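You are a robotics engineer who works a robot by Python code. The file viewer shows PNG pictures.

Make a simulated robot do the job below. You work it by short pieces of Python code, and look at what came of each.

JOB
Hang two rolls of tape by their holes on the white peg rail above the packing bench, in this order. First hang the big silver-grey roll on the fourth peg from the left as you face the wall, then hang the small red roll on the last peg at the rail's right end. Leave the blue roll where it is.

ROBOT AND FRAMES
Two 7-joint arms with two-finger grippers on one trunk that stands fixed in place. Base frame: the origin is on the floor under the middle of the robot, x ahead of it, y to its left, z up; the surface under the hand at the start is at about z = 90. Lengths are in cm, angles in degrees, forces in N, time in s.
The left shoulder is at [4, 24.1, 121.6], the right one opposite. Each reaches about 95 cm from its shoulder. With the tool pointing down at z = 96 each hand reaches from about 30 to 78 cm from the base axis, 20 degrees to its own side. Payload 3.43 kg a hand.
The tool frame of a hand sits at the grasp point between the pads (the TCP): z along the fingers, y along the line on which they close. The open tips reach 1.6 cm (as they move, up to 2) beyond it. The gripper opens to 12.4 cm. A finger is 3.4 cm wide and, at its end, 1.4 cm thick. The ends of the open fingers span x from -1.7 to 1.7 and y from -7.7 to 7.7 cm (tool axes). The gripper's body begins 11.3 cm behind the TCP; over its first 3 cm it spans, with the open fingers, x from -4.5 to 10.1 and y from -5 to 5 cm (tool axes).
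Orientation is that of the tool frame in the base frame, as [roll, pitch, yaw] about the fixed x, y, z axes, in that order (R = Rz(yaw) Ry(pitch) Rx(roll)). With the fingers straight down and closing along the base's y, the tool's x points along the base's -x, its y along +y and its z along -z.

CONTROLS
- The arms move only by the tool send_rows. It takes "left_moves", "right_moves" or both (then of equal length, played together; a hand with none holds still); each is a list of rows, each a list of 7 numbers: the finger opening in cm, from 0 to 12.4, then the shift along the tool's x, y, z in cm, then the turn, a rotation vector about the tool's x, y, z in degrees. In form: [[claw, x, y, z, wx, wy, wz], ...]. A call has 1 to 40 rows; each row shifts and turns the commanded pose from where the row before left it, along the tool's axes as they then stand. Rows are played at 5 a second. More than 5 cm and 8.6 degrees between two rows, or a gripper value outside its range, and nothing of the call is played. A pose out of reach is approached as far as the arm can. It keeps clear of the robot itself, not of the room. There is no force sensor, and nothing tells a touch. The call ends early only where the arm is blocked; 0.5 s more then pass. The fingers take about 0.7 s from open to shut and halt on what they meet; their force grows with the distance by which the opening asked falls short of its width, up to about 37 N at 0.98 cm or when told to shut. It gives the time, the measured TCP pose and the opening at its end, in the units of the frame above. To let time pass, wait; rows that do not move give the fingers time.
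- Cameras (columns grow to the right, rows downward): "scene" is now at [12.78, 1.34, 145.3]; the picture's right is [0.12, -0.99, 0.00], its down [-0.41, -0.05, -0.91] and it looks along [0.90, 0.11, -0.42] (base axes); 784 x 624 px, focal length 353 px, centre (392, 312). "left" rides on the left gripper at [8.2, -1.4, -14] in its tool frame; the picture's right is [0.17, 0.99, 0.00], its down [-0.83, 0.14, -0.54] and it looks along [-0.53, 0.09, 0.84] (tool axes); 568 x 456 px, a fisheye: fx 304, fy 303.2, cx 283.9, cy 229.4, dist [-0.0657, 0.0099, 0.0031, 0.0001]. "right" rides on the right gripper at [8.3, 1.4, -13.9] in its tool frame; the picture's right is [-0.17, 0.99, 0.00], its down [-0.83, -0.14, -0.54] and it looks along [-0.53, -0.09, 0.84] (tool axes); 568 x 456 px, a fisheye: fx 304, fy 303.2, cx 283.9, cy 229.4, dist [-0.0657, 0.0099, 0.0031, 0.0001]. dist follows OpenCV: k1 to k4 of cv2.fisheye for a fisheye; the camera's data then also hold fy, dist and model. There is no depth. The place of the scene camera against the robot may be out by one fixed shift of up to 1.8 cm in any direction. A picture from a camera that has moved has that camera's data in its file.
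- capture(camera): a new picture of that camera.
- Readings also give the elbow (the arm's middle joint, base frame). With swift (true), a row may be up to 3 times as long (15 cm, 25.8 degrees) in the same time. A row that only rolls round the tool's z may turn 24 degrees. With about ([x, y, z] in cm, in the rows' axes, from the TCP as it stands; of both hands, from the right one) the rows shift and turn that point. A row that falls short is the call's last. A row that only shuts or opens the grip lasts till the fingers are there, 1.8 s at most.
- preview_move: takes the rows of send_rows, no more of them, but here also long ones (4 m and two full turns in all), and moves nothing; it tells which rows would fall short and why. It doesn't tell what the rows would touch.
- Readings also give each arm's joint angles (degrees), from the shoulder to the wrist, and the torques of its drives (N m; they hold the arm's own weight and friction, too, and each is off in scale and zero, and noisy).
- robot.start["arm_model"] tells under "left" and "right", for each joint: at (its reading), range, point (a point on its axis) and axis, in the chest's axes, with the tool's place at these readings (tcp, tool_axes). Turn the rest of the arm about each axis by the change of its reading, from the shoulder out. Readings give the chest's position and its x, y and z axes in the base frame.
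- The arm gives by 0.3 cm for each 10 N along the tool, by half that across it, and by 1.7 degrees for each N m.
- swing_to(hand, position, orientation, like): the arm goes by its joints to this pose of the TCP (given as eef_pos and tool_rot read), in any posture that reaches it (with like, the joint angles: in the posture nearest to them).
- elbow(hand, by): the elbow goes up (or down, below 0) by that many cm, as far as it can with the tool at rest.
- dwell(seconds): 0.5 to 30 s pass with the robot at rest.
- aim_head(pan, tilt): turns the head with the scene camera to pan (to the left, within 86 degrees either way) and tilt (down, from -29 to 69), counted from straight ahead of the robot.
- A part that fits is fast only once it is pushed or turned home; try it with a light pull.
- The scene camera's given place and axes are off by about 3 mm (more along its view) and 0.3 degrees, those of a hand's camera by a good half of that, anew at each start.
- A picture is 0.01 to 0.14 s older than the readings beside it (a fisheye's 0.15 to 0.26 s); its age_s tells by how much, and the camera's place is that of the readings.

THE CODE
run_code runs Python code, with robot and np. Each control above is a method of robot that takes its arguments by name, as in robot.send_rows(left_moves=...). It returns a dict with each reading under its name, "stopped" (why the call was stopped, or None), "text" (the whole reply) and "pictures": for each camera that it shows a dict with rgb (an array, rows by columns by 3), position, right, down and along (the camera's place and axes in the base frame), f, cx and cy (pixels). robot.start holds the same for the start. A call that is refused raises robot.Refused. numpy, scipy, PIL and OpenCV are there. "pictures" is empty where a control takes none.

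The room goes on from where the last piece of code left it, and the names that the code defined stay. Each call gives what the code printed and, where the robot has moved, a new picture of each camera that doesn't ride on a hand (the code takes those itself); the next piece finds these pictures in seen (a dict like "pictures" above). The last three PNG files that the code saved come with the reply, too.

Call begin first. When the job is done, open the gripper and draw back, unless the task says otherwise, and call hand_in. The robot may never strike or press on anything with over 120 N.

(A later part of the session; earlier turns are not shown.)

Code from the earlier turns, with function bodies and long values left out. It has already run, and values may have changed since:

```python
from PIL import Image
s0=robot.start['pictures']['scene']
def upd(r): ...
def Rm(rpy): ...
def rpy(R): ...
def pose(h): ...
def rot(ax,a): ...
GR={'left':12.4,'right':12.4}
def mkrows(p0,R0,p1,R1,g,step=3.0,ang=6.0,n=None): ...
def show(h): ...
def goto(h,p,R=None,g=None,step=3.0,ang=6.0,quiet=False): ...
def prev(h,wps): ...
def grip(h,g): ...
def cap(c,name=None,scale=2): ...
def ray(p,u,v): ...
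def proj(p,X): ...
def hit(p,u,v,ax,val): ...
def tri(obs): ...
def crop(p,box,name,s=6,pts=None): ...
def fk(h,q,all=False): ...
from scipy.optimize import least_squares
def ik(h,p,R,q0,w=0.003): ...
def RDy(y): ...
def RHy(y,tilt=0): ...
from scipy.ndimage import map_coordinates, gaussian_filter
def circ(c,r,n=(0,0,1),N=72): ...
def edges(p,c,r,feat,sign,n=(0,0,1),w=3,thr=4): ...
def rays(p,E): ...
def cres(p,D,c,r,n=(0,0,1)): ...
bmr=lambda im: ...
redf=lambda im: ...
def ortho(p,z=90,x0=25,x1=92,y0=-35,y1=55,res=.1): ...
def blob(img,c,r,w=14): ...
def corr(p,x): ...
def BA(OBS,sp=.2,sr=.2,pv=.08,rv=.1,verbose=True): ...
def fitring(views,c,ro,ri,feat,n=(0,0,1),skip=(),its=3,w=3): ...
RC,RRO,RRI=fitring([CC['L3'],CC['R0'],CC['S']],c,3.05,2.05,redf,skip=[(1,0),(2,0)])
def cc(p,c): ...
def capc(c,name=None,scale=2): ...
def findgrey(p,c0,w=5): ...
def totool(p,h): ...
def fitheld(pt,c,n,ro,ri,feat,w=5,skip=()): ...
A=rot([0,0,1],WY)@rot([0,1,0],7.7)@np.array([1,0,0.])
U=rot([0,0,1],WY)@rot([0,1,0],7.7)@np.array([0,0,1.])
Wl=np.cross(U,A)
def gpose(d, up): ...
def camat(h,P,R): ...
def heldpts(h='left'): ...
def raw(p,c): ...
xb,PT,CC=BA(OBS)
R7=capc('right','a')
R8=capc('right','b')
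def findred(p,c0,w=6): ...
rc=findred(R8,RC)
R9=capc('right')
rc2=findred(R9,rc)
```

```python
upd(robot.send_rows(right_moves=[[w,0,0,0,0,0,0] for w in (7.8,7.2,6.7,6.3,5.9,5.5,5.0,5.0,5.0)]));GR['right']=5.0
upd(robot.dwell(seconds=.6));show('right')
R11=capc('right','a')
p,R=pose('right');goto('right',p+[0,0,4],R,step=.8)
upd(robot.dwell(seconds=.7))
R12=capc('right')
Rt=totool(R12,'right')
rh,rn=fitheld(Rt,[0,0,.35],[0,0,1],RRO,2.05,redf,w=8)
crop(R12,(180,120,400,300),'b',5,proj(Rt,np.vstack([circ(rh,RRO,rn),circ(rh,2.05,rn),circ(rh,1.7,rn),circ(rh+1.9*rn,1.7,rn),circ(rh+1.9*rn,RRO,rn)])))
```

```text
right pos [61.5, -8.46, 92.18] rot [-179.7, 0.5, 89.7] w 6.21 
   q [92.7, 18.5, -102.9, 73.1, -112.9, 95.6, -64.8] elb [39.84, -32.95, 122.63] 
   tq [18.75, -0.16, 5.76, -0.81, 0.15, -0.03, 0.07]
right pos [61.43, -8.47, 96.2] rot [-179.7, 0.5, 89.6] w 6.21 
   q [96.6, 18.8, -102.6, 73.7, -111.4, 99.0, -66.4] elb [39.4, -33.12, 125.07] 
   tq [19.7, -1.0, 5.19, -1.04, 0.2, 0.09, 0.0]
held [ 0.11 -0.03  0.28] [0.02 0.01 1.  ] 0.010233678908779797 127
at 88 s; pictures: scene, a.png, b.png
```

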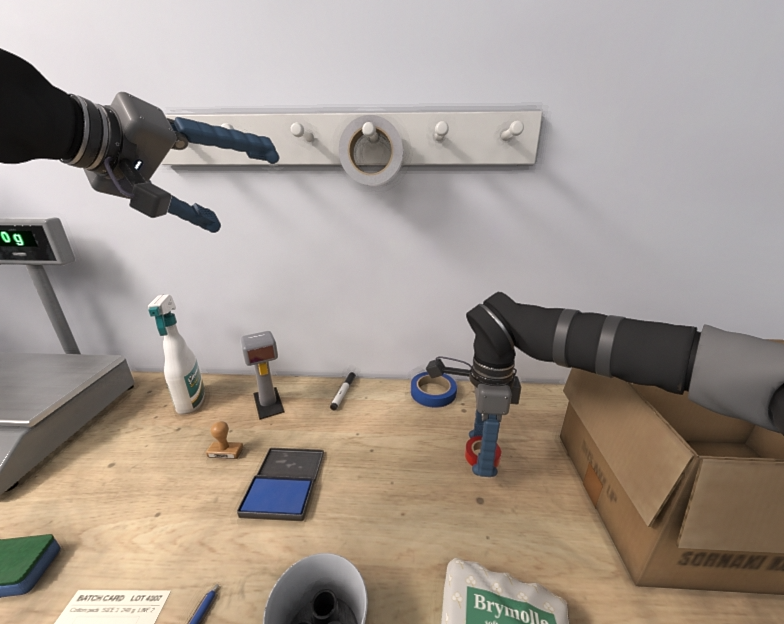

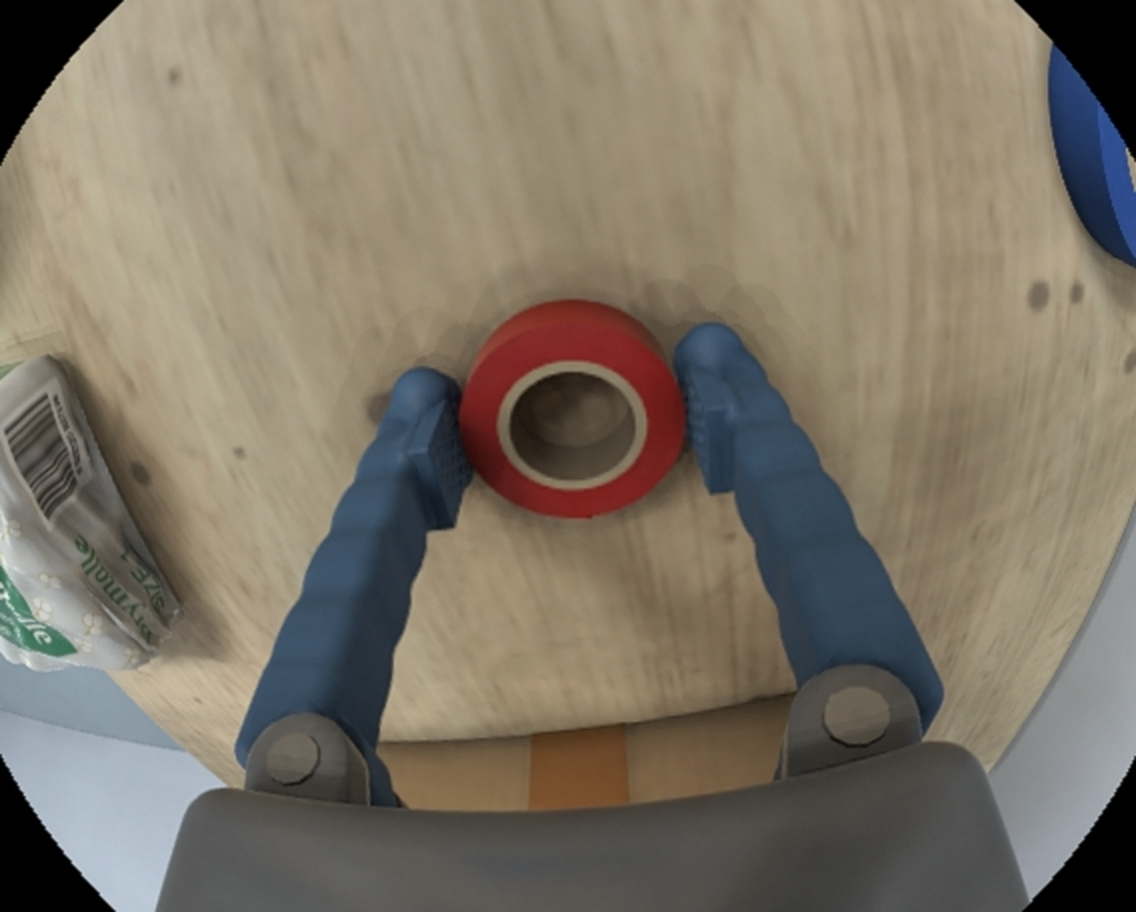

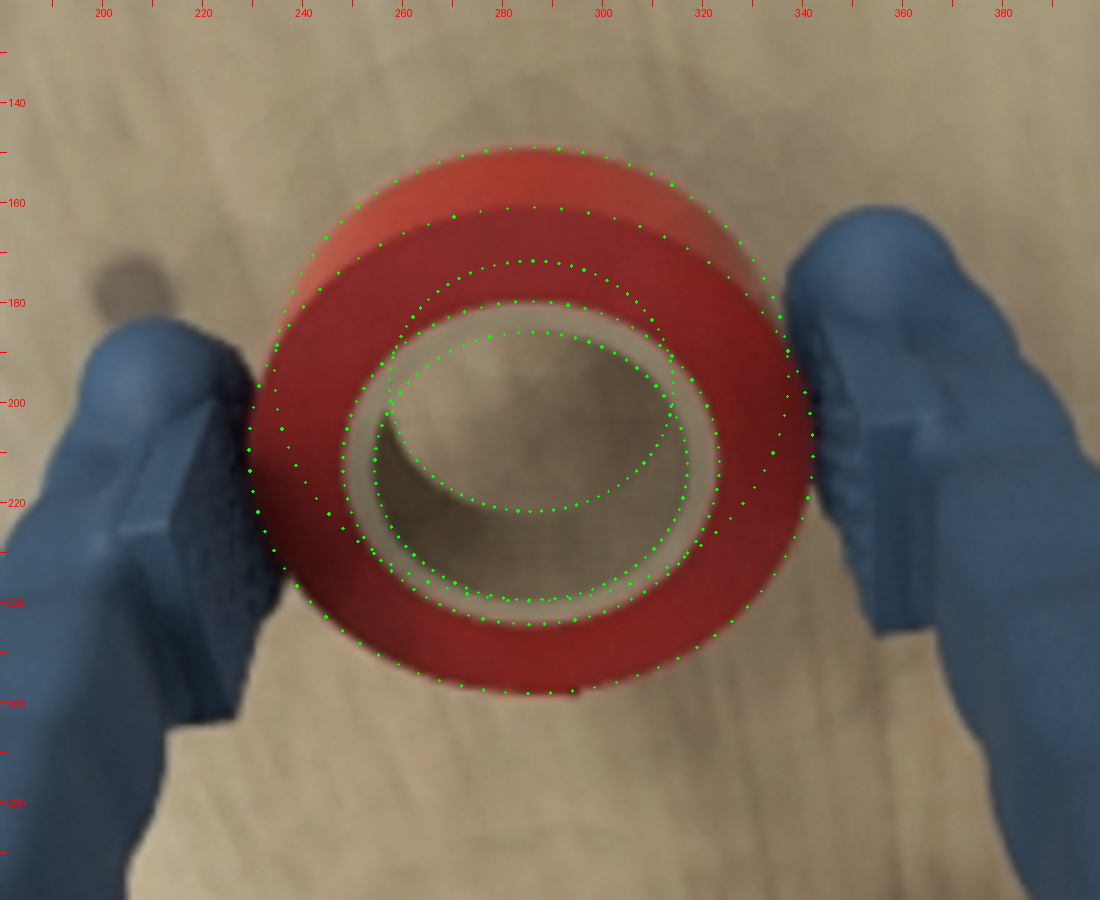

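```python
RR=RHy(-90,7.7);K6=PT['k6'].copy()
def rpose(d,up,side=0): return K6+d*A-up*U-side*Wl-RR@rh
r=prev('right',[([61,-9,112],RDy(-90)),([62,-11,128],rot([0,1,0],-35)@RDy(-90)),(rpose(-9,0),RR),(rpose(3.5,0),RR),(rpose(3.5,1),RR)])
assert 'every row' in r['text']
goto('right',[61,-9,112],RDy(-90),step=2)
goto('right',[62,-11,128],rot([0,1,0],-35)@RDy(-90),step=2,ang=4)
goto('right',rpose(-9,0),RR,step=2,ang=4)
RLs=rot([0,0,1],-40)@rot([0,1,0],-70)@RDy(45)
r=prev('left',[([68,15,143],RLs)])
if 'every row' in r['text']: goto('left',[68,15,143],RLs,step=2,ang=4)
upd(robot.dwell(seconds=.7))
R13=capc('right','a');L16=capc('left','b')
```

```text
every row is in reach
right pos [61.07, -9.14, 111.8] rot [179.9, -0.2, 90.2] w 6.21 
   q [110.9, 18.6, -101.2, 70.6, -107.0, 113.0, -76.6] elb [37.77, -33.12, 133.76] 
   tq [18.57, 0.03, 4.92, -2.66, 0.1, 0.05, -0.04]
right pos [62.0, -11.03, 128.0] rot [145.1, -0.1, 90.1] w 6.21 
   q [125.3, 29.2, -95.6, 92.4, -121.4, 101.7, -58.5] elb [31.7, -38.93, 140.78] 
   tq [16.35, -0.62, 5.38, -4.31, -0.49, -0.54, 0.11]
right pos [71.93, -11.49, 149.2] rot [97.4, 0.0, 93.9] w 6.21 
   q [125.1, 30.2, -90.0, 88.2, -152.0, 74.8, -45.1] elb [31.03, -40.0, 140.74] 
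   tq [15.52, -1.37, 5.49, -3.75, -0.8, -0.7, 0.07]
every row is in reach
left pos [67.95, 14.95, 142.98] rot [-117.6, 41.8, -149.0] w 12.41 
   q [131.5, 45.8, -103.2, 86.1, -76.7, 45.3, -144.5] elb [24.93, 48.17, 139.51] 
   tq [17.71, -4.77, 9.47, -3.4, 0.1, -0.97, -0.1]
at 98 s; pictures: scene, a.png, b.png
```

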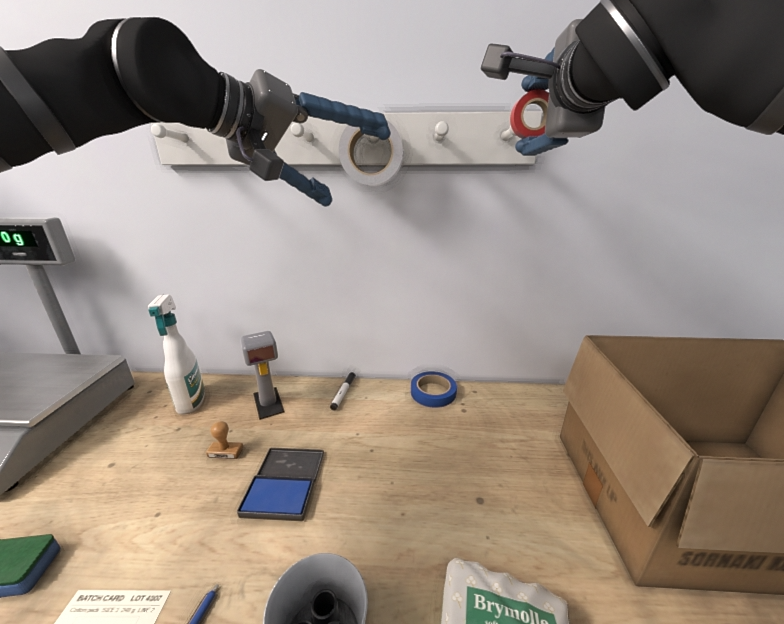

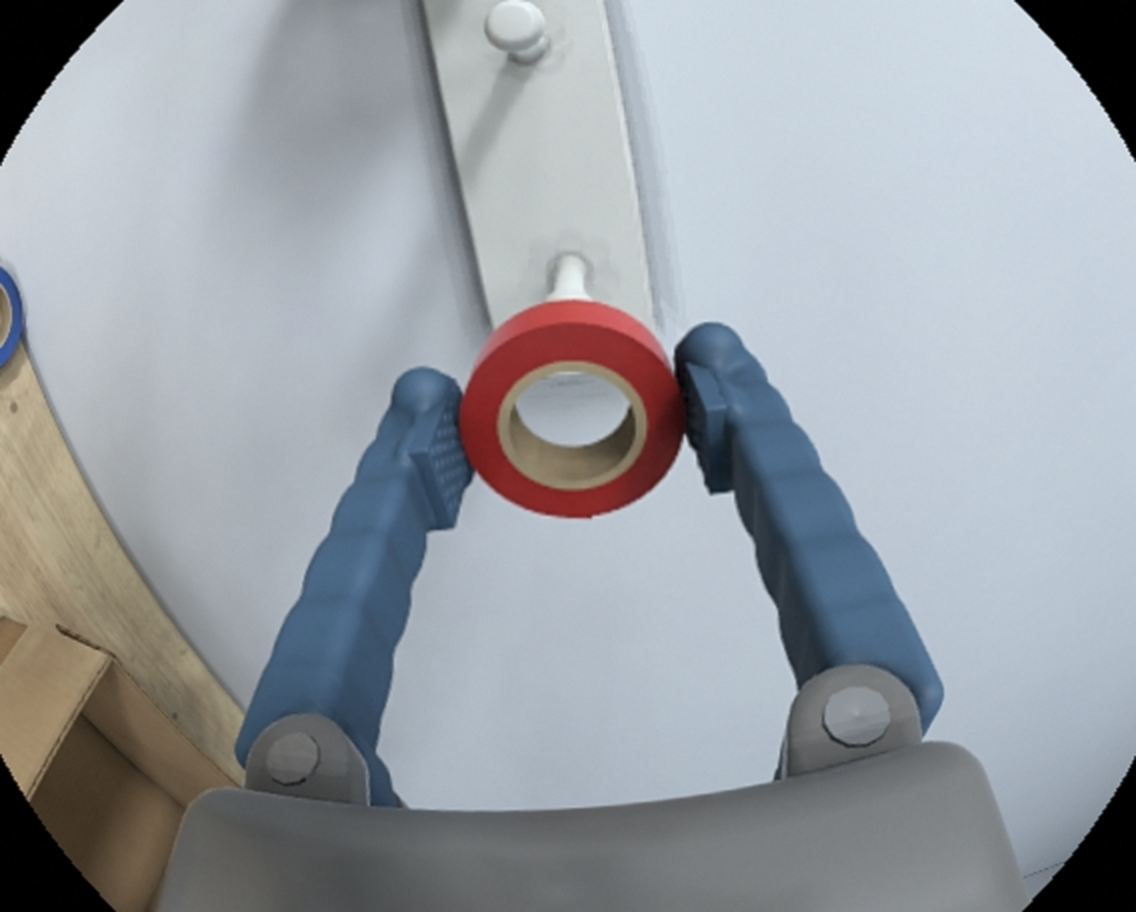

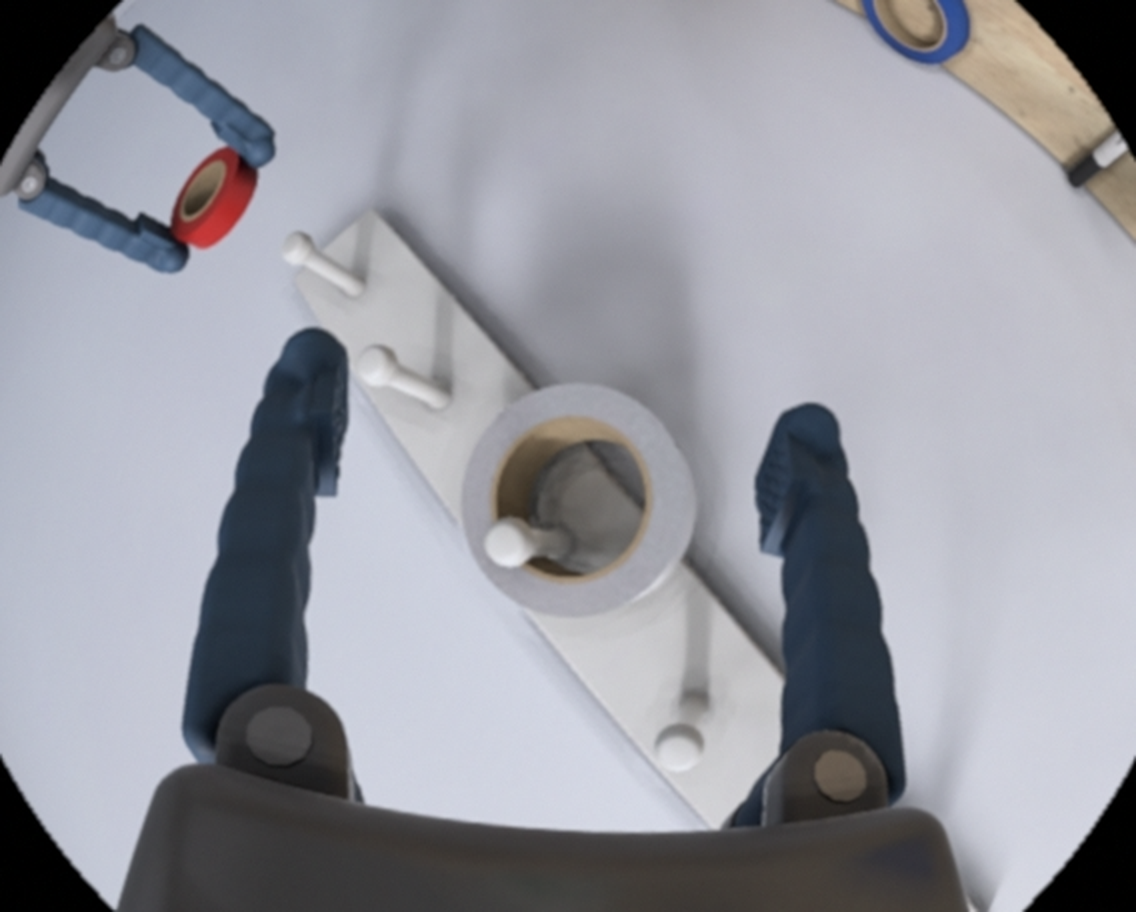

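```python
goto('right',rpose(-3.9,0),RR,step=.8)
upd(robot.dwell(seconds=.7))
def rlook():
    global R14,L17,S3,rh,rn
    R14=capc('right');L17=capc('left');S3=capc('scene')
    rh,rn=fitheld(totool(R14,'right'),rh,rn,RRO,2.05,redf,w=4)
    P,R=pose('right');c=P+R@rh;n=R@rn
    print('knob from near-face centre: along %.2f up %.2f left %.2f'%((K6-c)@A,(K6-c)@U,(K6-c)@Wl))
    pts=np.vstack([K6+d*A for d in np.arange(0,7.4,.5)]+[circ(K6,1.15,A,24),circ(c,1.7,n,36),circ(c,RRO,n,36),circ(c+1.9*n,RRO,n,36)])
    crop(R14,(200,110,380,290),'a',6,proj(R14,pts));crop(L17,(80,60,210,170),'b',8,proj(L17,pts));crop(S3,(480,90,570,170),'c',10,proj(S3,pts))
rlook()
```

```text
right pos [77.26, -11.37, 148.36] rot [97.7, 0.1, 94.0] w 6.21 
   q [121.1, 25.7, -89.3, 77.2, -150.6, 68.2, -47.5] elb [33.45, -37.01, 139.5] 
   tq [17.33, -1.23, 5.16, -3.2, -0.72, -0.69, 0.09]
held [-0.12  0.05  0.3 ] [0.02 0.   1.  ] 0.009902954019252341 127
knob from near-face centre: along 3.91 up -0.06 left 0.23
at 101 s; pictures: scene, a.png, b.png, c.png
```

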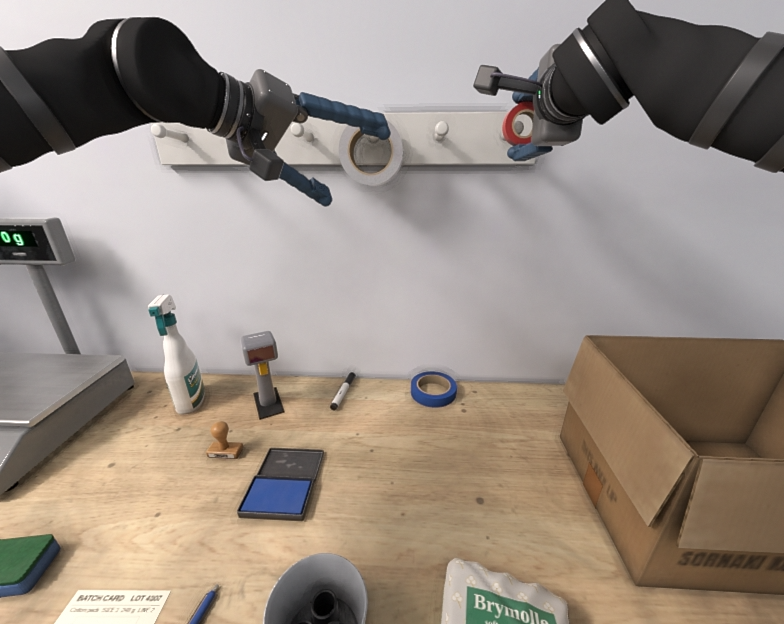

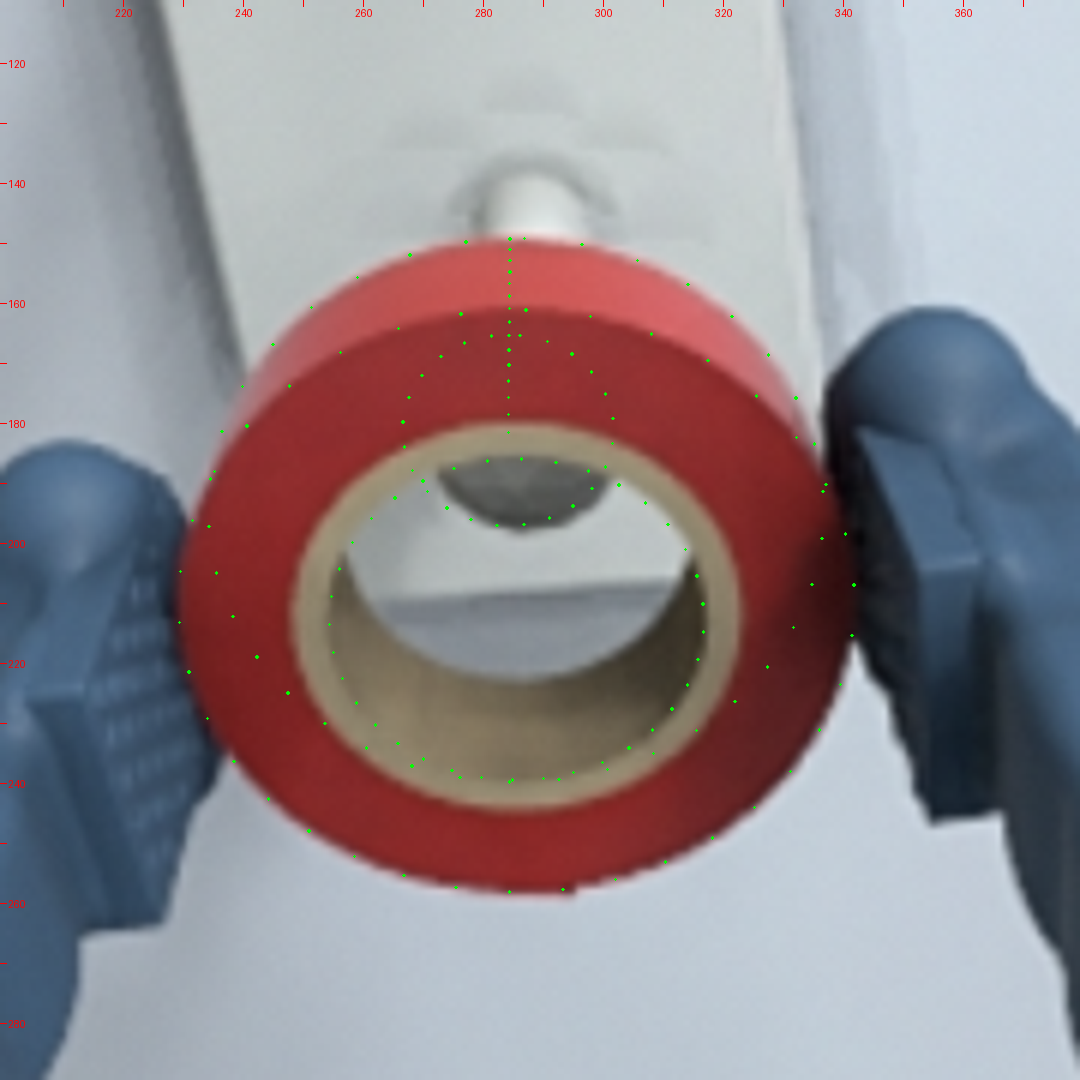

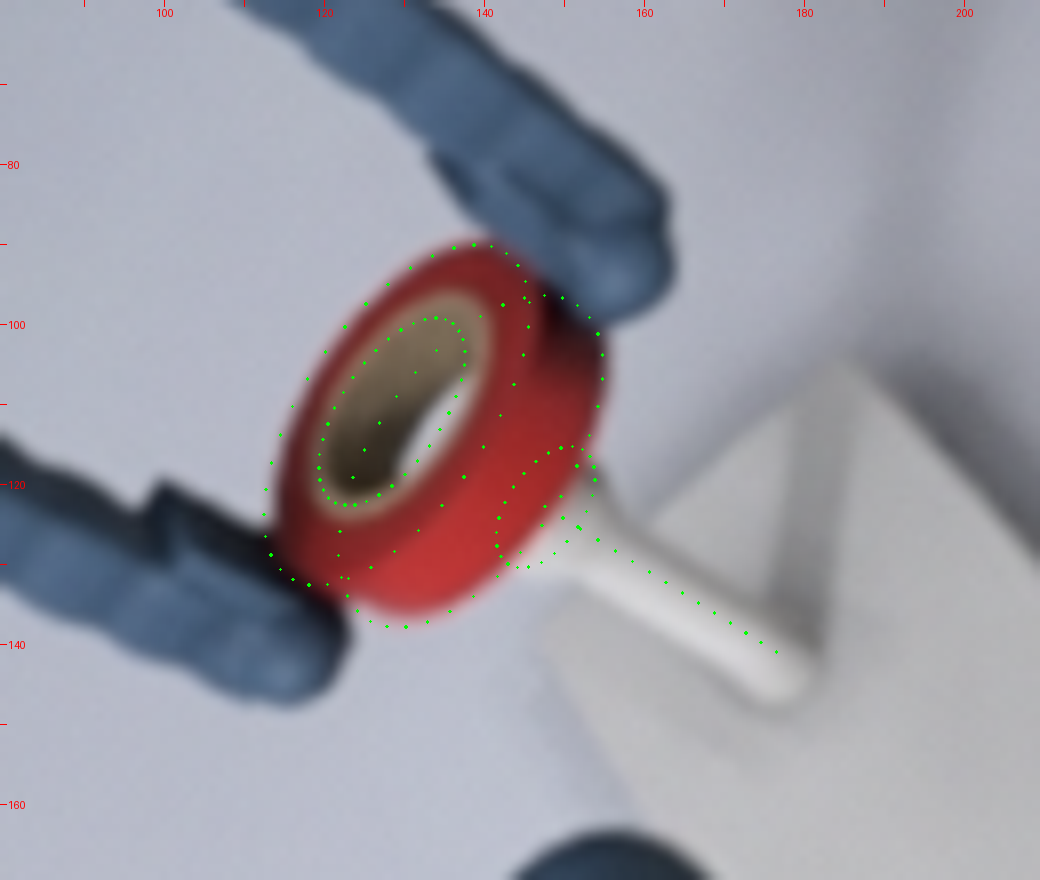

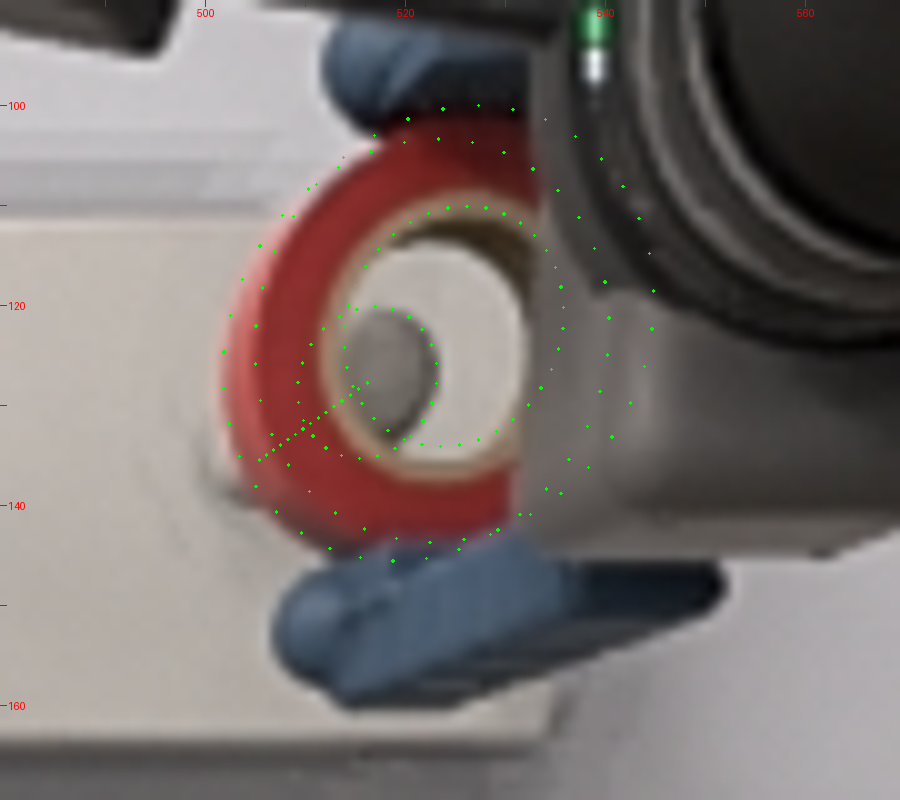

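```python
K6=K6+.15*U
upd(robot.send_rows(right_moves=[[5,.1,.05,.2,0,0,0],[5,.1,.05,.2,0,0,0]]+[[5,0,0,.3,0,0,0]]*6))
upd(robot.dwell(seconds=.6));show('right')
rlook()
```

```text
right pos [79.44, -11.11, 148.2] rot [97.8, 0.1, 93.9] w 6.21 
   q [119.7, 23.0, -88.9, 71.6, -149.7, 65.3, -48.8] elb [34.22, -35.52, 138.95] 
   tq [17.48, -0.58, 5.07, -2.47, -0.66, -0.67, 0.07]
held [0.1  0.01 0.28] [0.02 0.   1.  ] 0.010912036090539035 126
knob from near-face centre: along 1.73 up -0.01 left -0.12
at 104 s; pictures: scene, a.png, b.png, c.png
```

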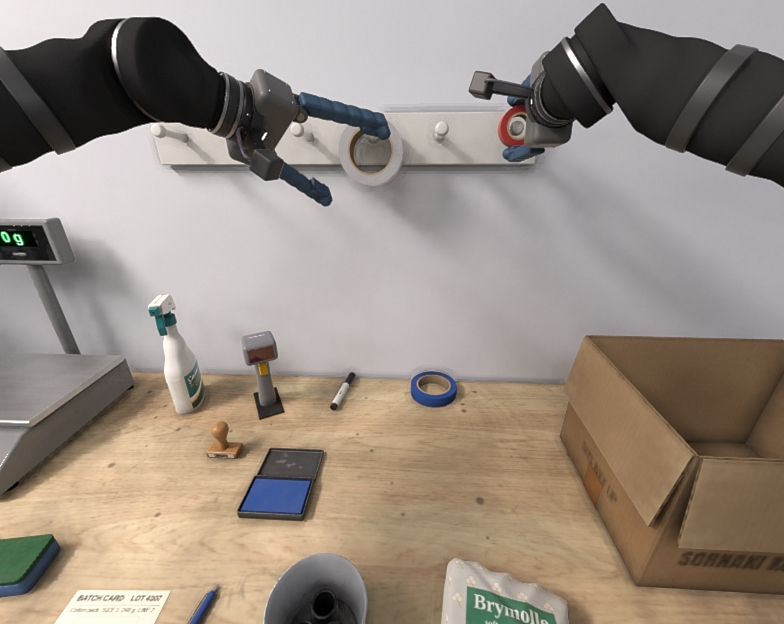

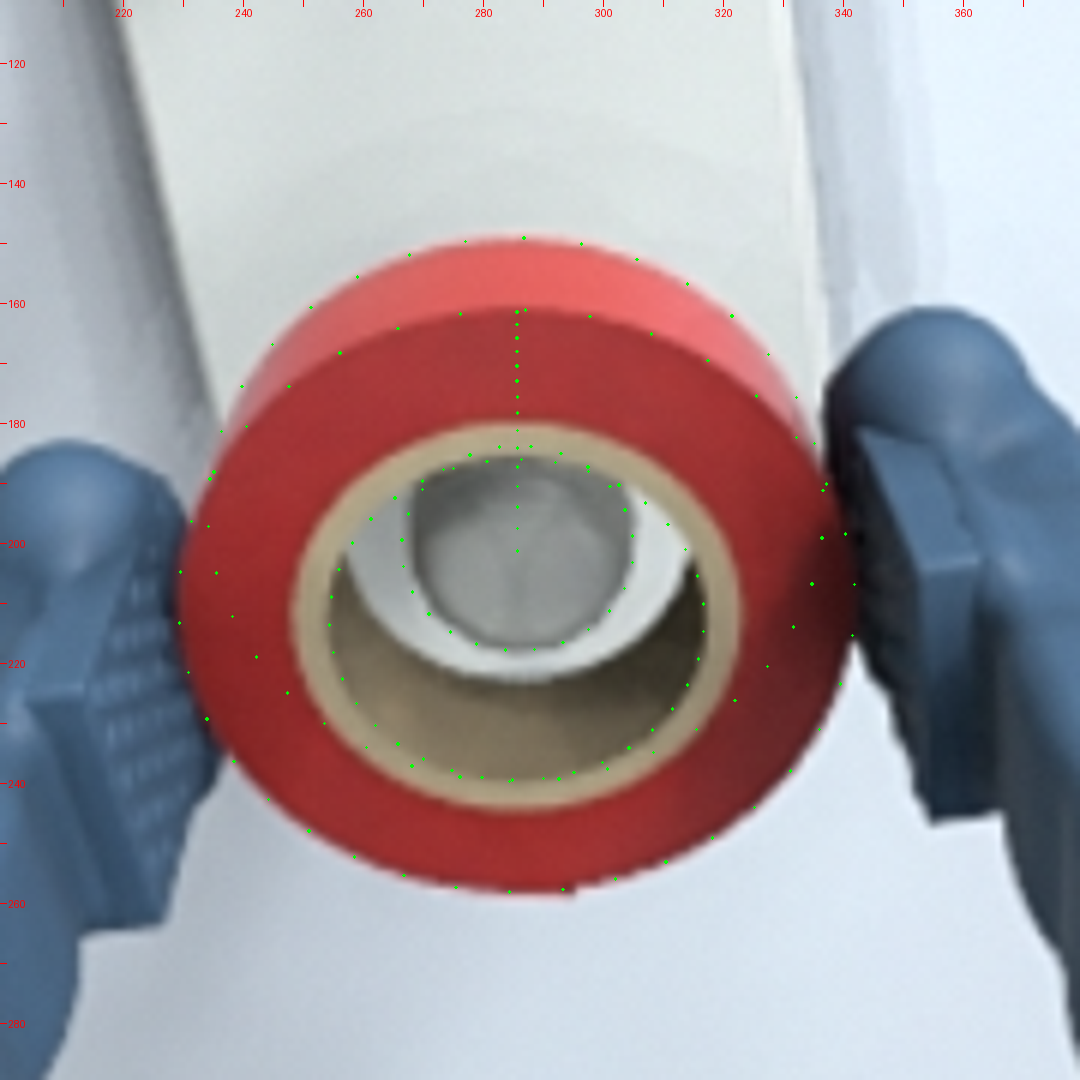

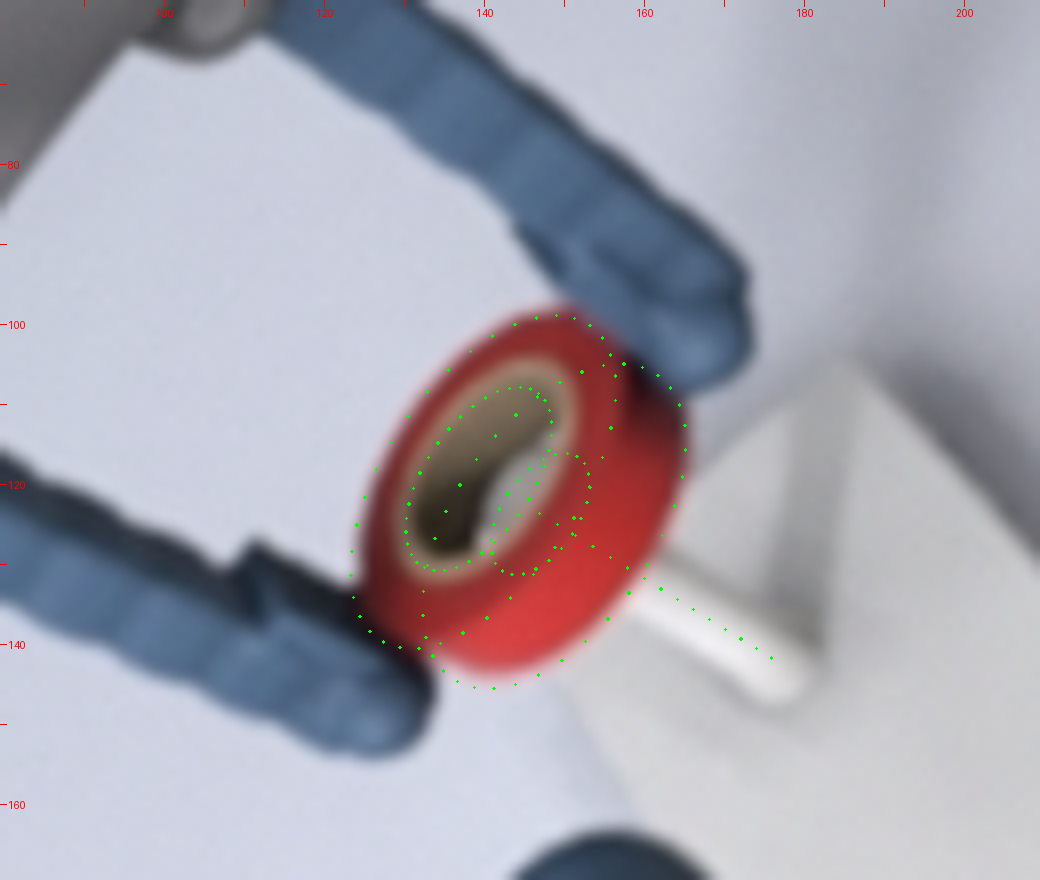

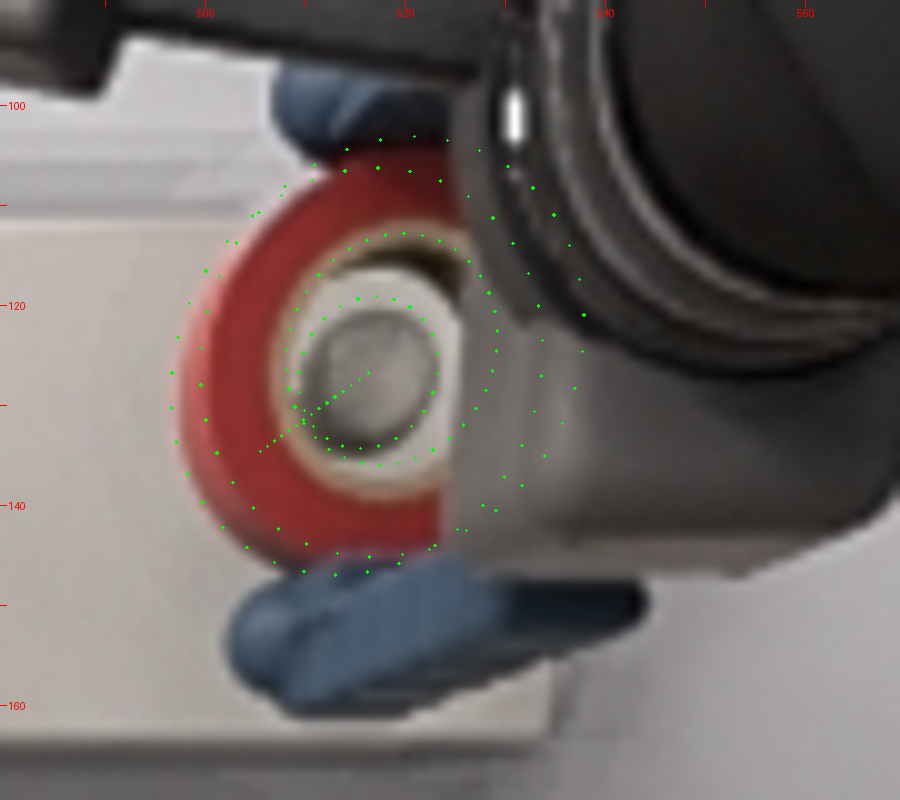

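```python
upd(robot.send_rows(right_moves=[[5,0,0,.37,0,0,0]]*15));show('right')
upd(robot.send_rows(right_moves=[[5,0,-.2,0,0,0,0]]*3+[[5,0,0,0,0,0,0]]))
upd(robot.dwell(seconds=.6));show('right')
rlook()
```

```text
right pos [84.77, -10.73, 147.37] rot [97.8, 0.1, 93.9] w 6.21 
   q [116.0, 15.9, -87.3, 55.5, -145.9, 56.9, -53.7] elb [36.74, -31.24, 137.71] 
   tq [18.7, -0.25, 4.78, -1.44, -0.48, -0.83, 0.03]
right pos [84.74, -10.73, 146.7] rot [97.8, 0.1, 93.9] w 6.21 
   q [115.7, 16.5, -87.6, 57.0, -146.8, 57.2, -52.6] elb [36.59, -31.23, 137.56] 
   tq [18.81, 0.07, 4.5, -1.43, -0.53, -0.78, 0.07]
held [0.1  0.12 0.26] [ 0.02 -0.    1.  ] 0.009195433481013371 102
knob from near-face centre: along -3.71 up 0.65 left -0.12
at 109 s; pictures: scene, a.png, b.png, c.png
```

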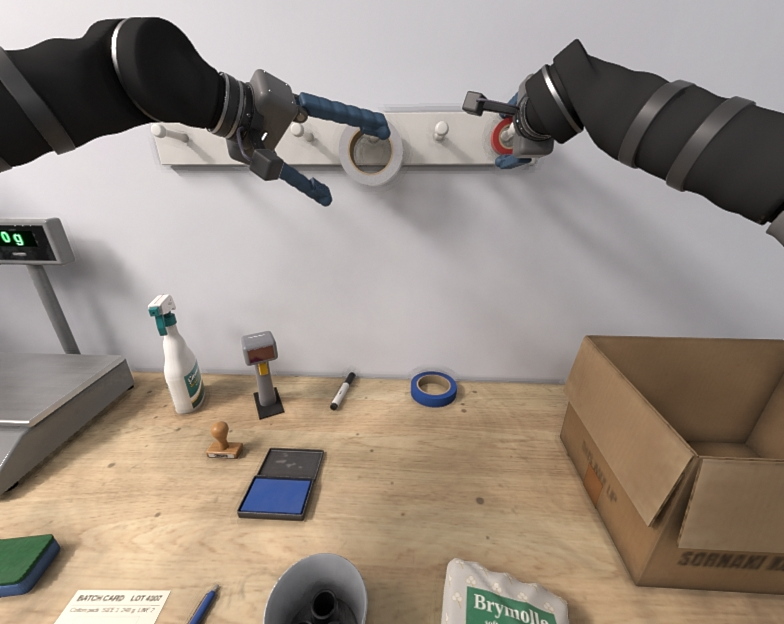

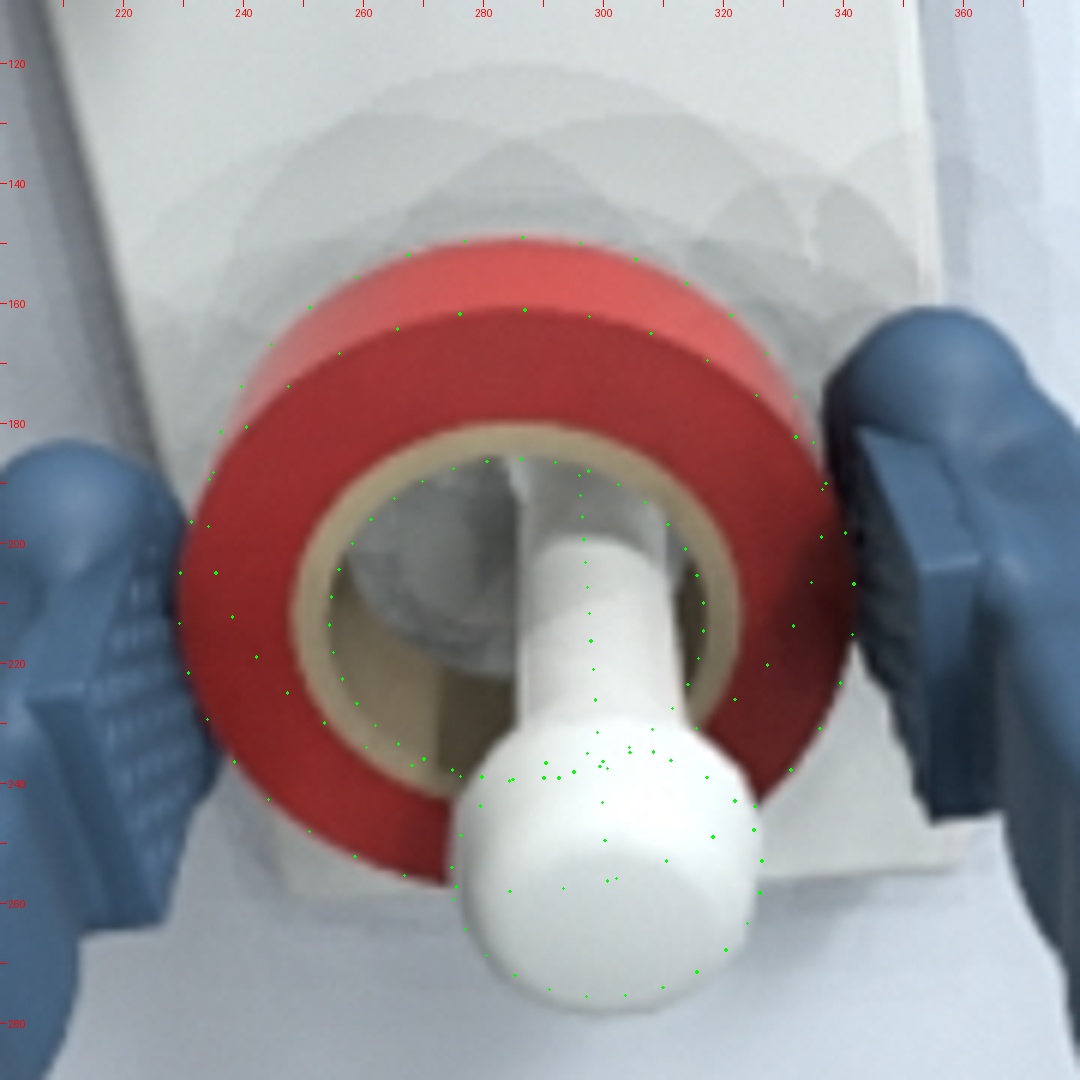

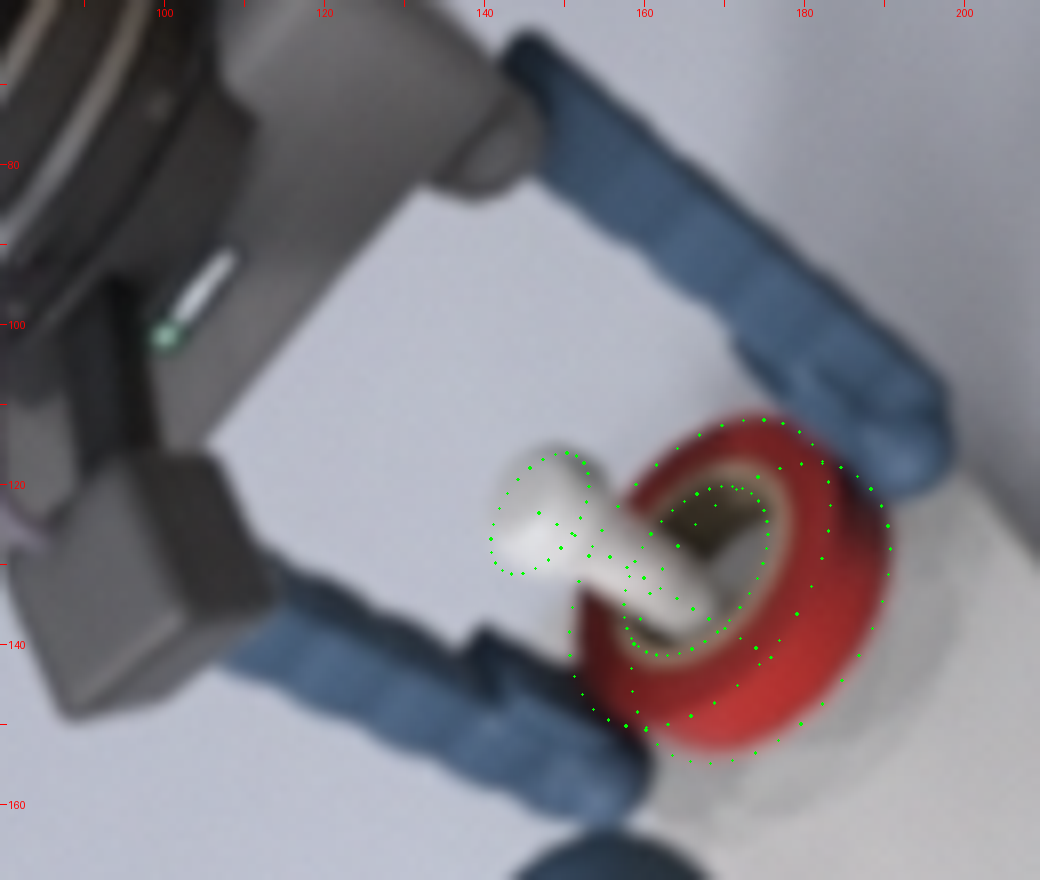

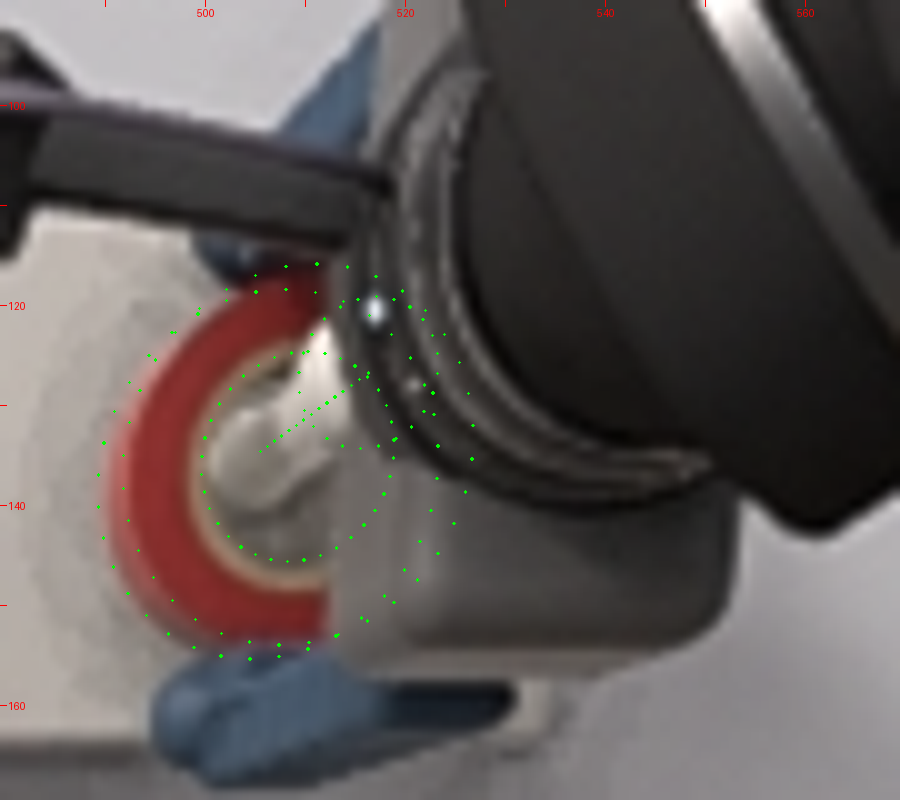

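```python
upd(robot.send_rows(right_moves=[[5,0,-.09,0,0,0,0]]*2+[[5,0,0,0,0,0,0]]))
upd(robot.send_rows(right_moves=[[w,0,0,0,0,0,0] for w in (5.4,5.8,6.2,6.6,7.0,7.4,7.8,8.2,8.6,9,9,9)]));GR['right']=9
upd(robot.dwell(seconds=1.5));show('right')
R15=capc('right','a');L18=capc('left');crop(L18,(80,60,230,190),'b',7)
```

```text
right pos [84.75, -10.78, 146.72] rot [98.0, 0.1, 93.8] w 8.97 
   q [115.6, 16.8, -87.7, 57.3, -147.1, 57.1, -52.3] elb [36.57, -31.81, 137.31] 
   tq [18.85, -0.21, 3.93, -1.38, -0.59, -0.75, 0.05]
at 114 s; pictures: scene, a.png, b.png
```

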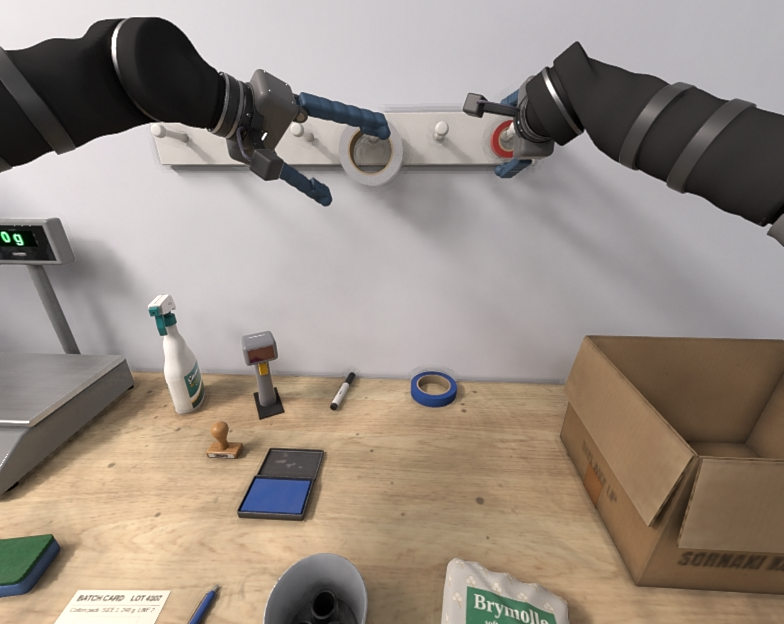

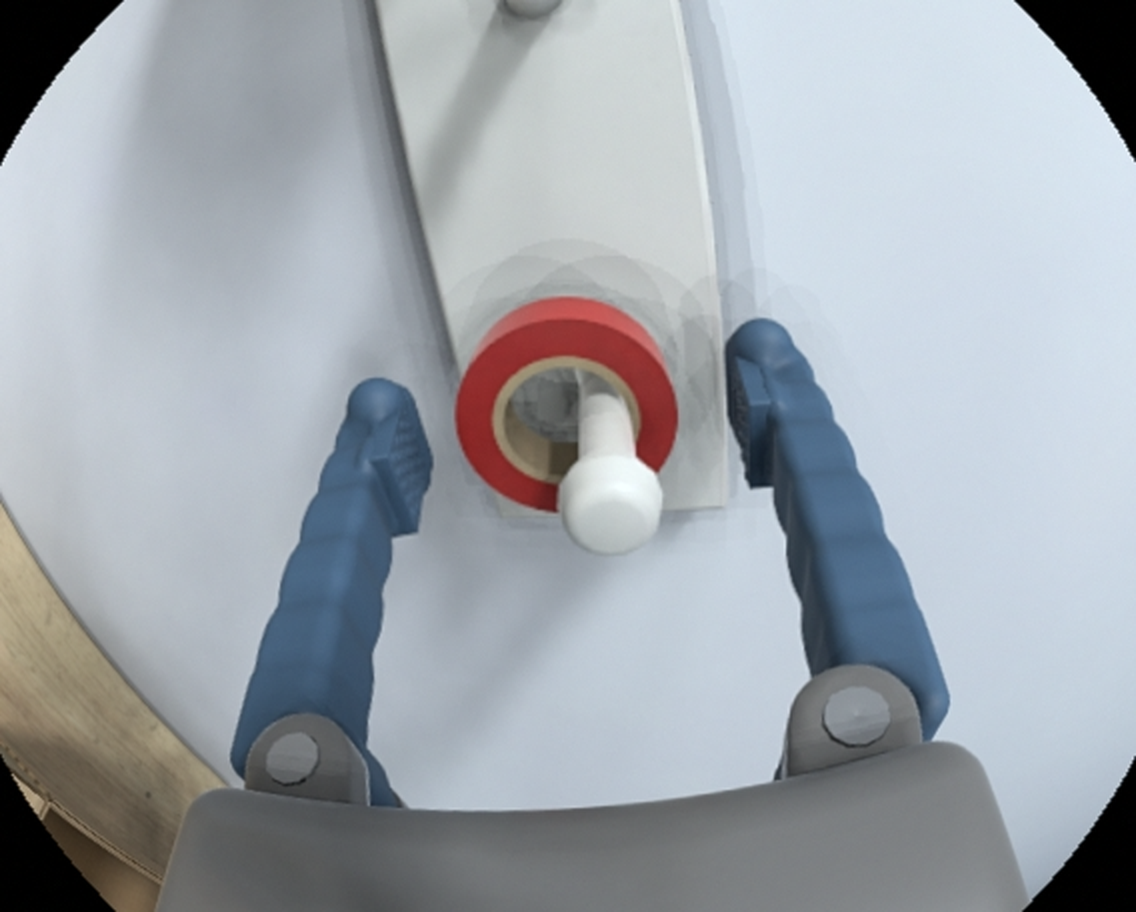

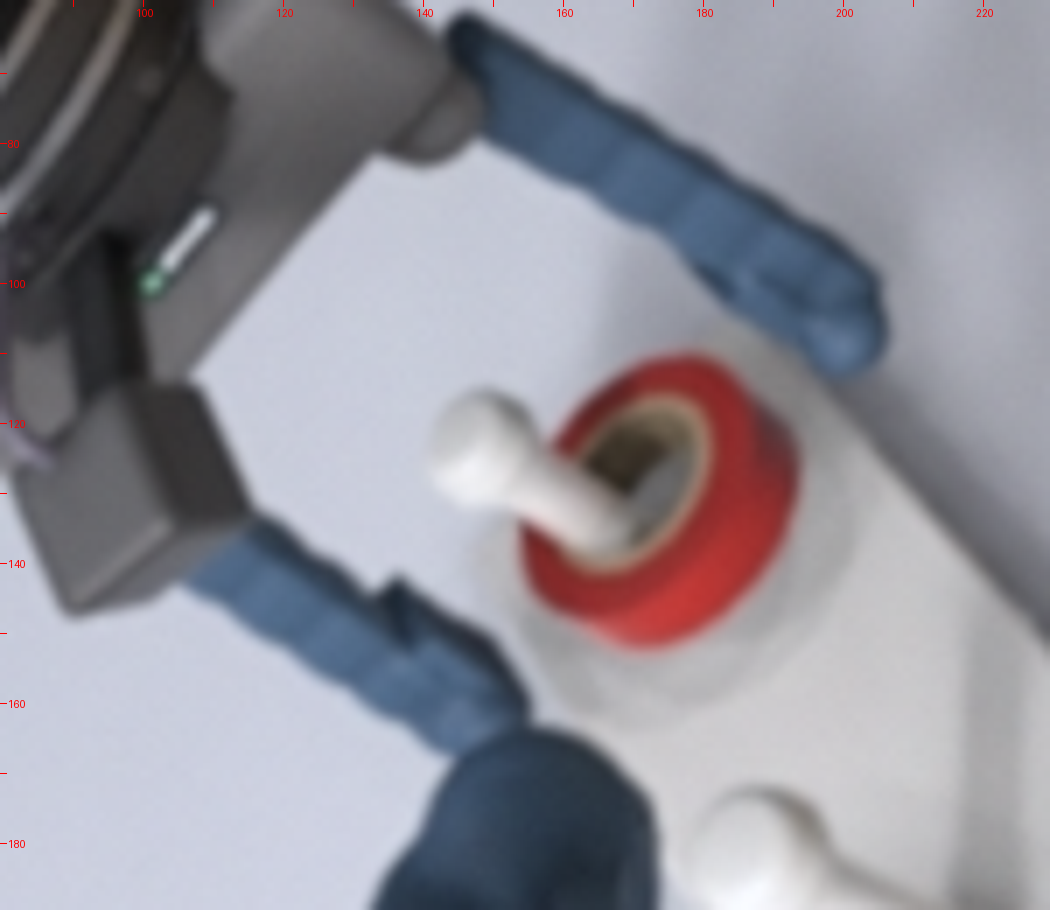

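```python
upd(robot.send_rows(right_moves=[[9,0,0,-z,0,0,0] for z in (.5,.8,1,1.2,1.5,1.5,1.5,2,2,2,1.5,1)]))
goto('right',[60,-26,138],rot([0,1,0],-65)@RDy(-60),g=12.4,step=2.5,ang=5)
goto('left',[56,32,132],rot([0,0,1],-15)@rot([0,1,0],-65)@RDy(50),step=2.5,ang=5)
upd(robot.dwell(seconds=4));Sa=cap('scene')
upd(robot.dwell(seconds=3));Sb=cap('scene')
crop(Sb,(130,90,570,210),'a',3)
d=np.abs(gaussian_filter(Sb['rgb'].astype(float),(1,1,0))-gaussian_filter(s0['rgb'].astype(float),(1,1,0))).max(2)
Image.fromarray(np.clip(d*4,0,255).astype(np.uint8)).save('b.png')
print('rail change',np.abs(gaussian_filter(Sb['rgb'].astype(float)-Sa['rgb'],(1,1,0))[100:200,330:550]).max())
```

```text
right pos [59.89, -25.93, 137.94] rot [117.7, 26.8, 103.7] w 12.36 
   q [135.6, 56.0, -99.0, 114.9, -136.2, 85.5, -81.5] elb [20.56, -52.57, 137.74] 
   tq [11.44, -5.78, 4.78, -4.82, -0.62, -0.52, -0.02]
left pos [55.99, 31.98, 131.89] rot [-121.2, 35.5, -124.7] w 12.41 
   q [148.2, 75.8, -117.1, 122.3, -116.6, 62.0, -107.0] elb [11.61, 59.03, 130.85] 
   tq [9.86, -10.78, 8.89, -3.51, -0.51, -0.73, -0.1]
rail change 4.192447440555853
at 129 s; pictures: scene, a.png, b.png
```

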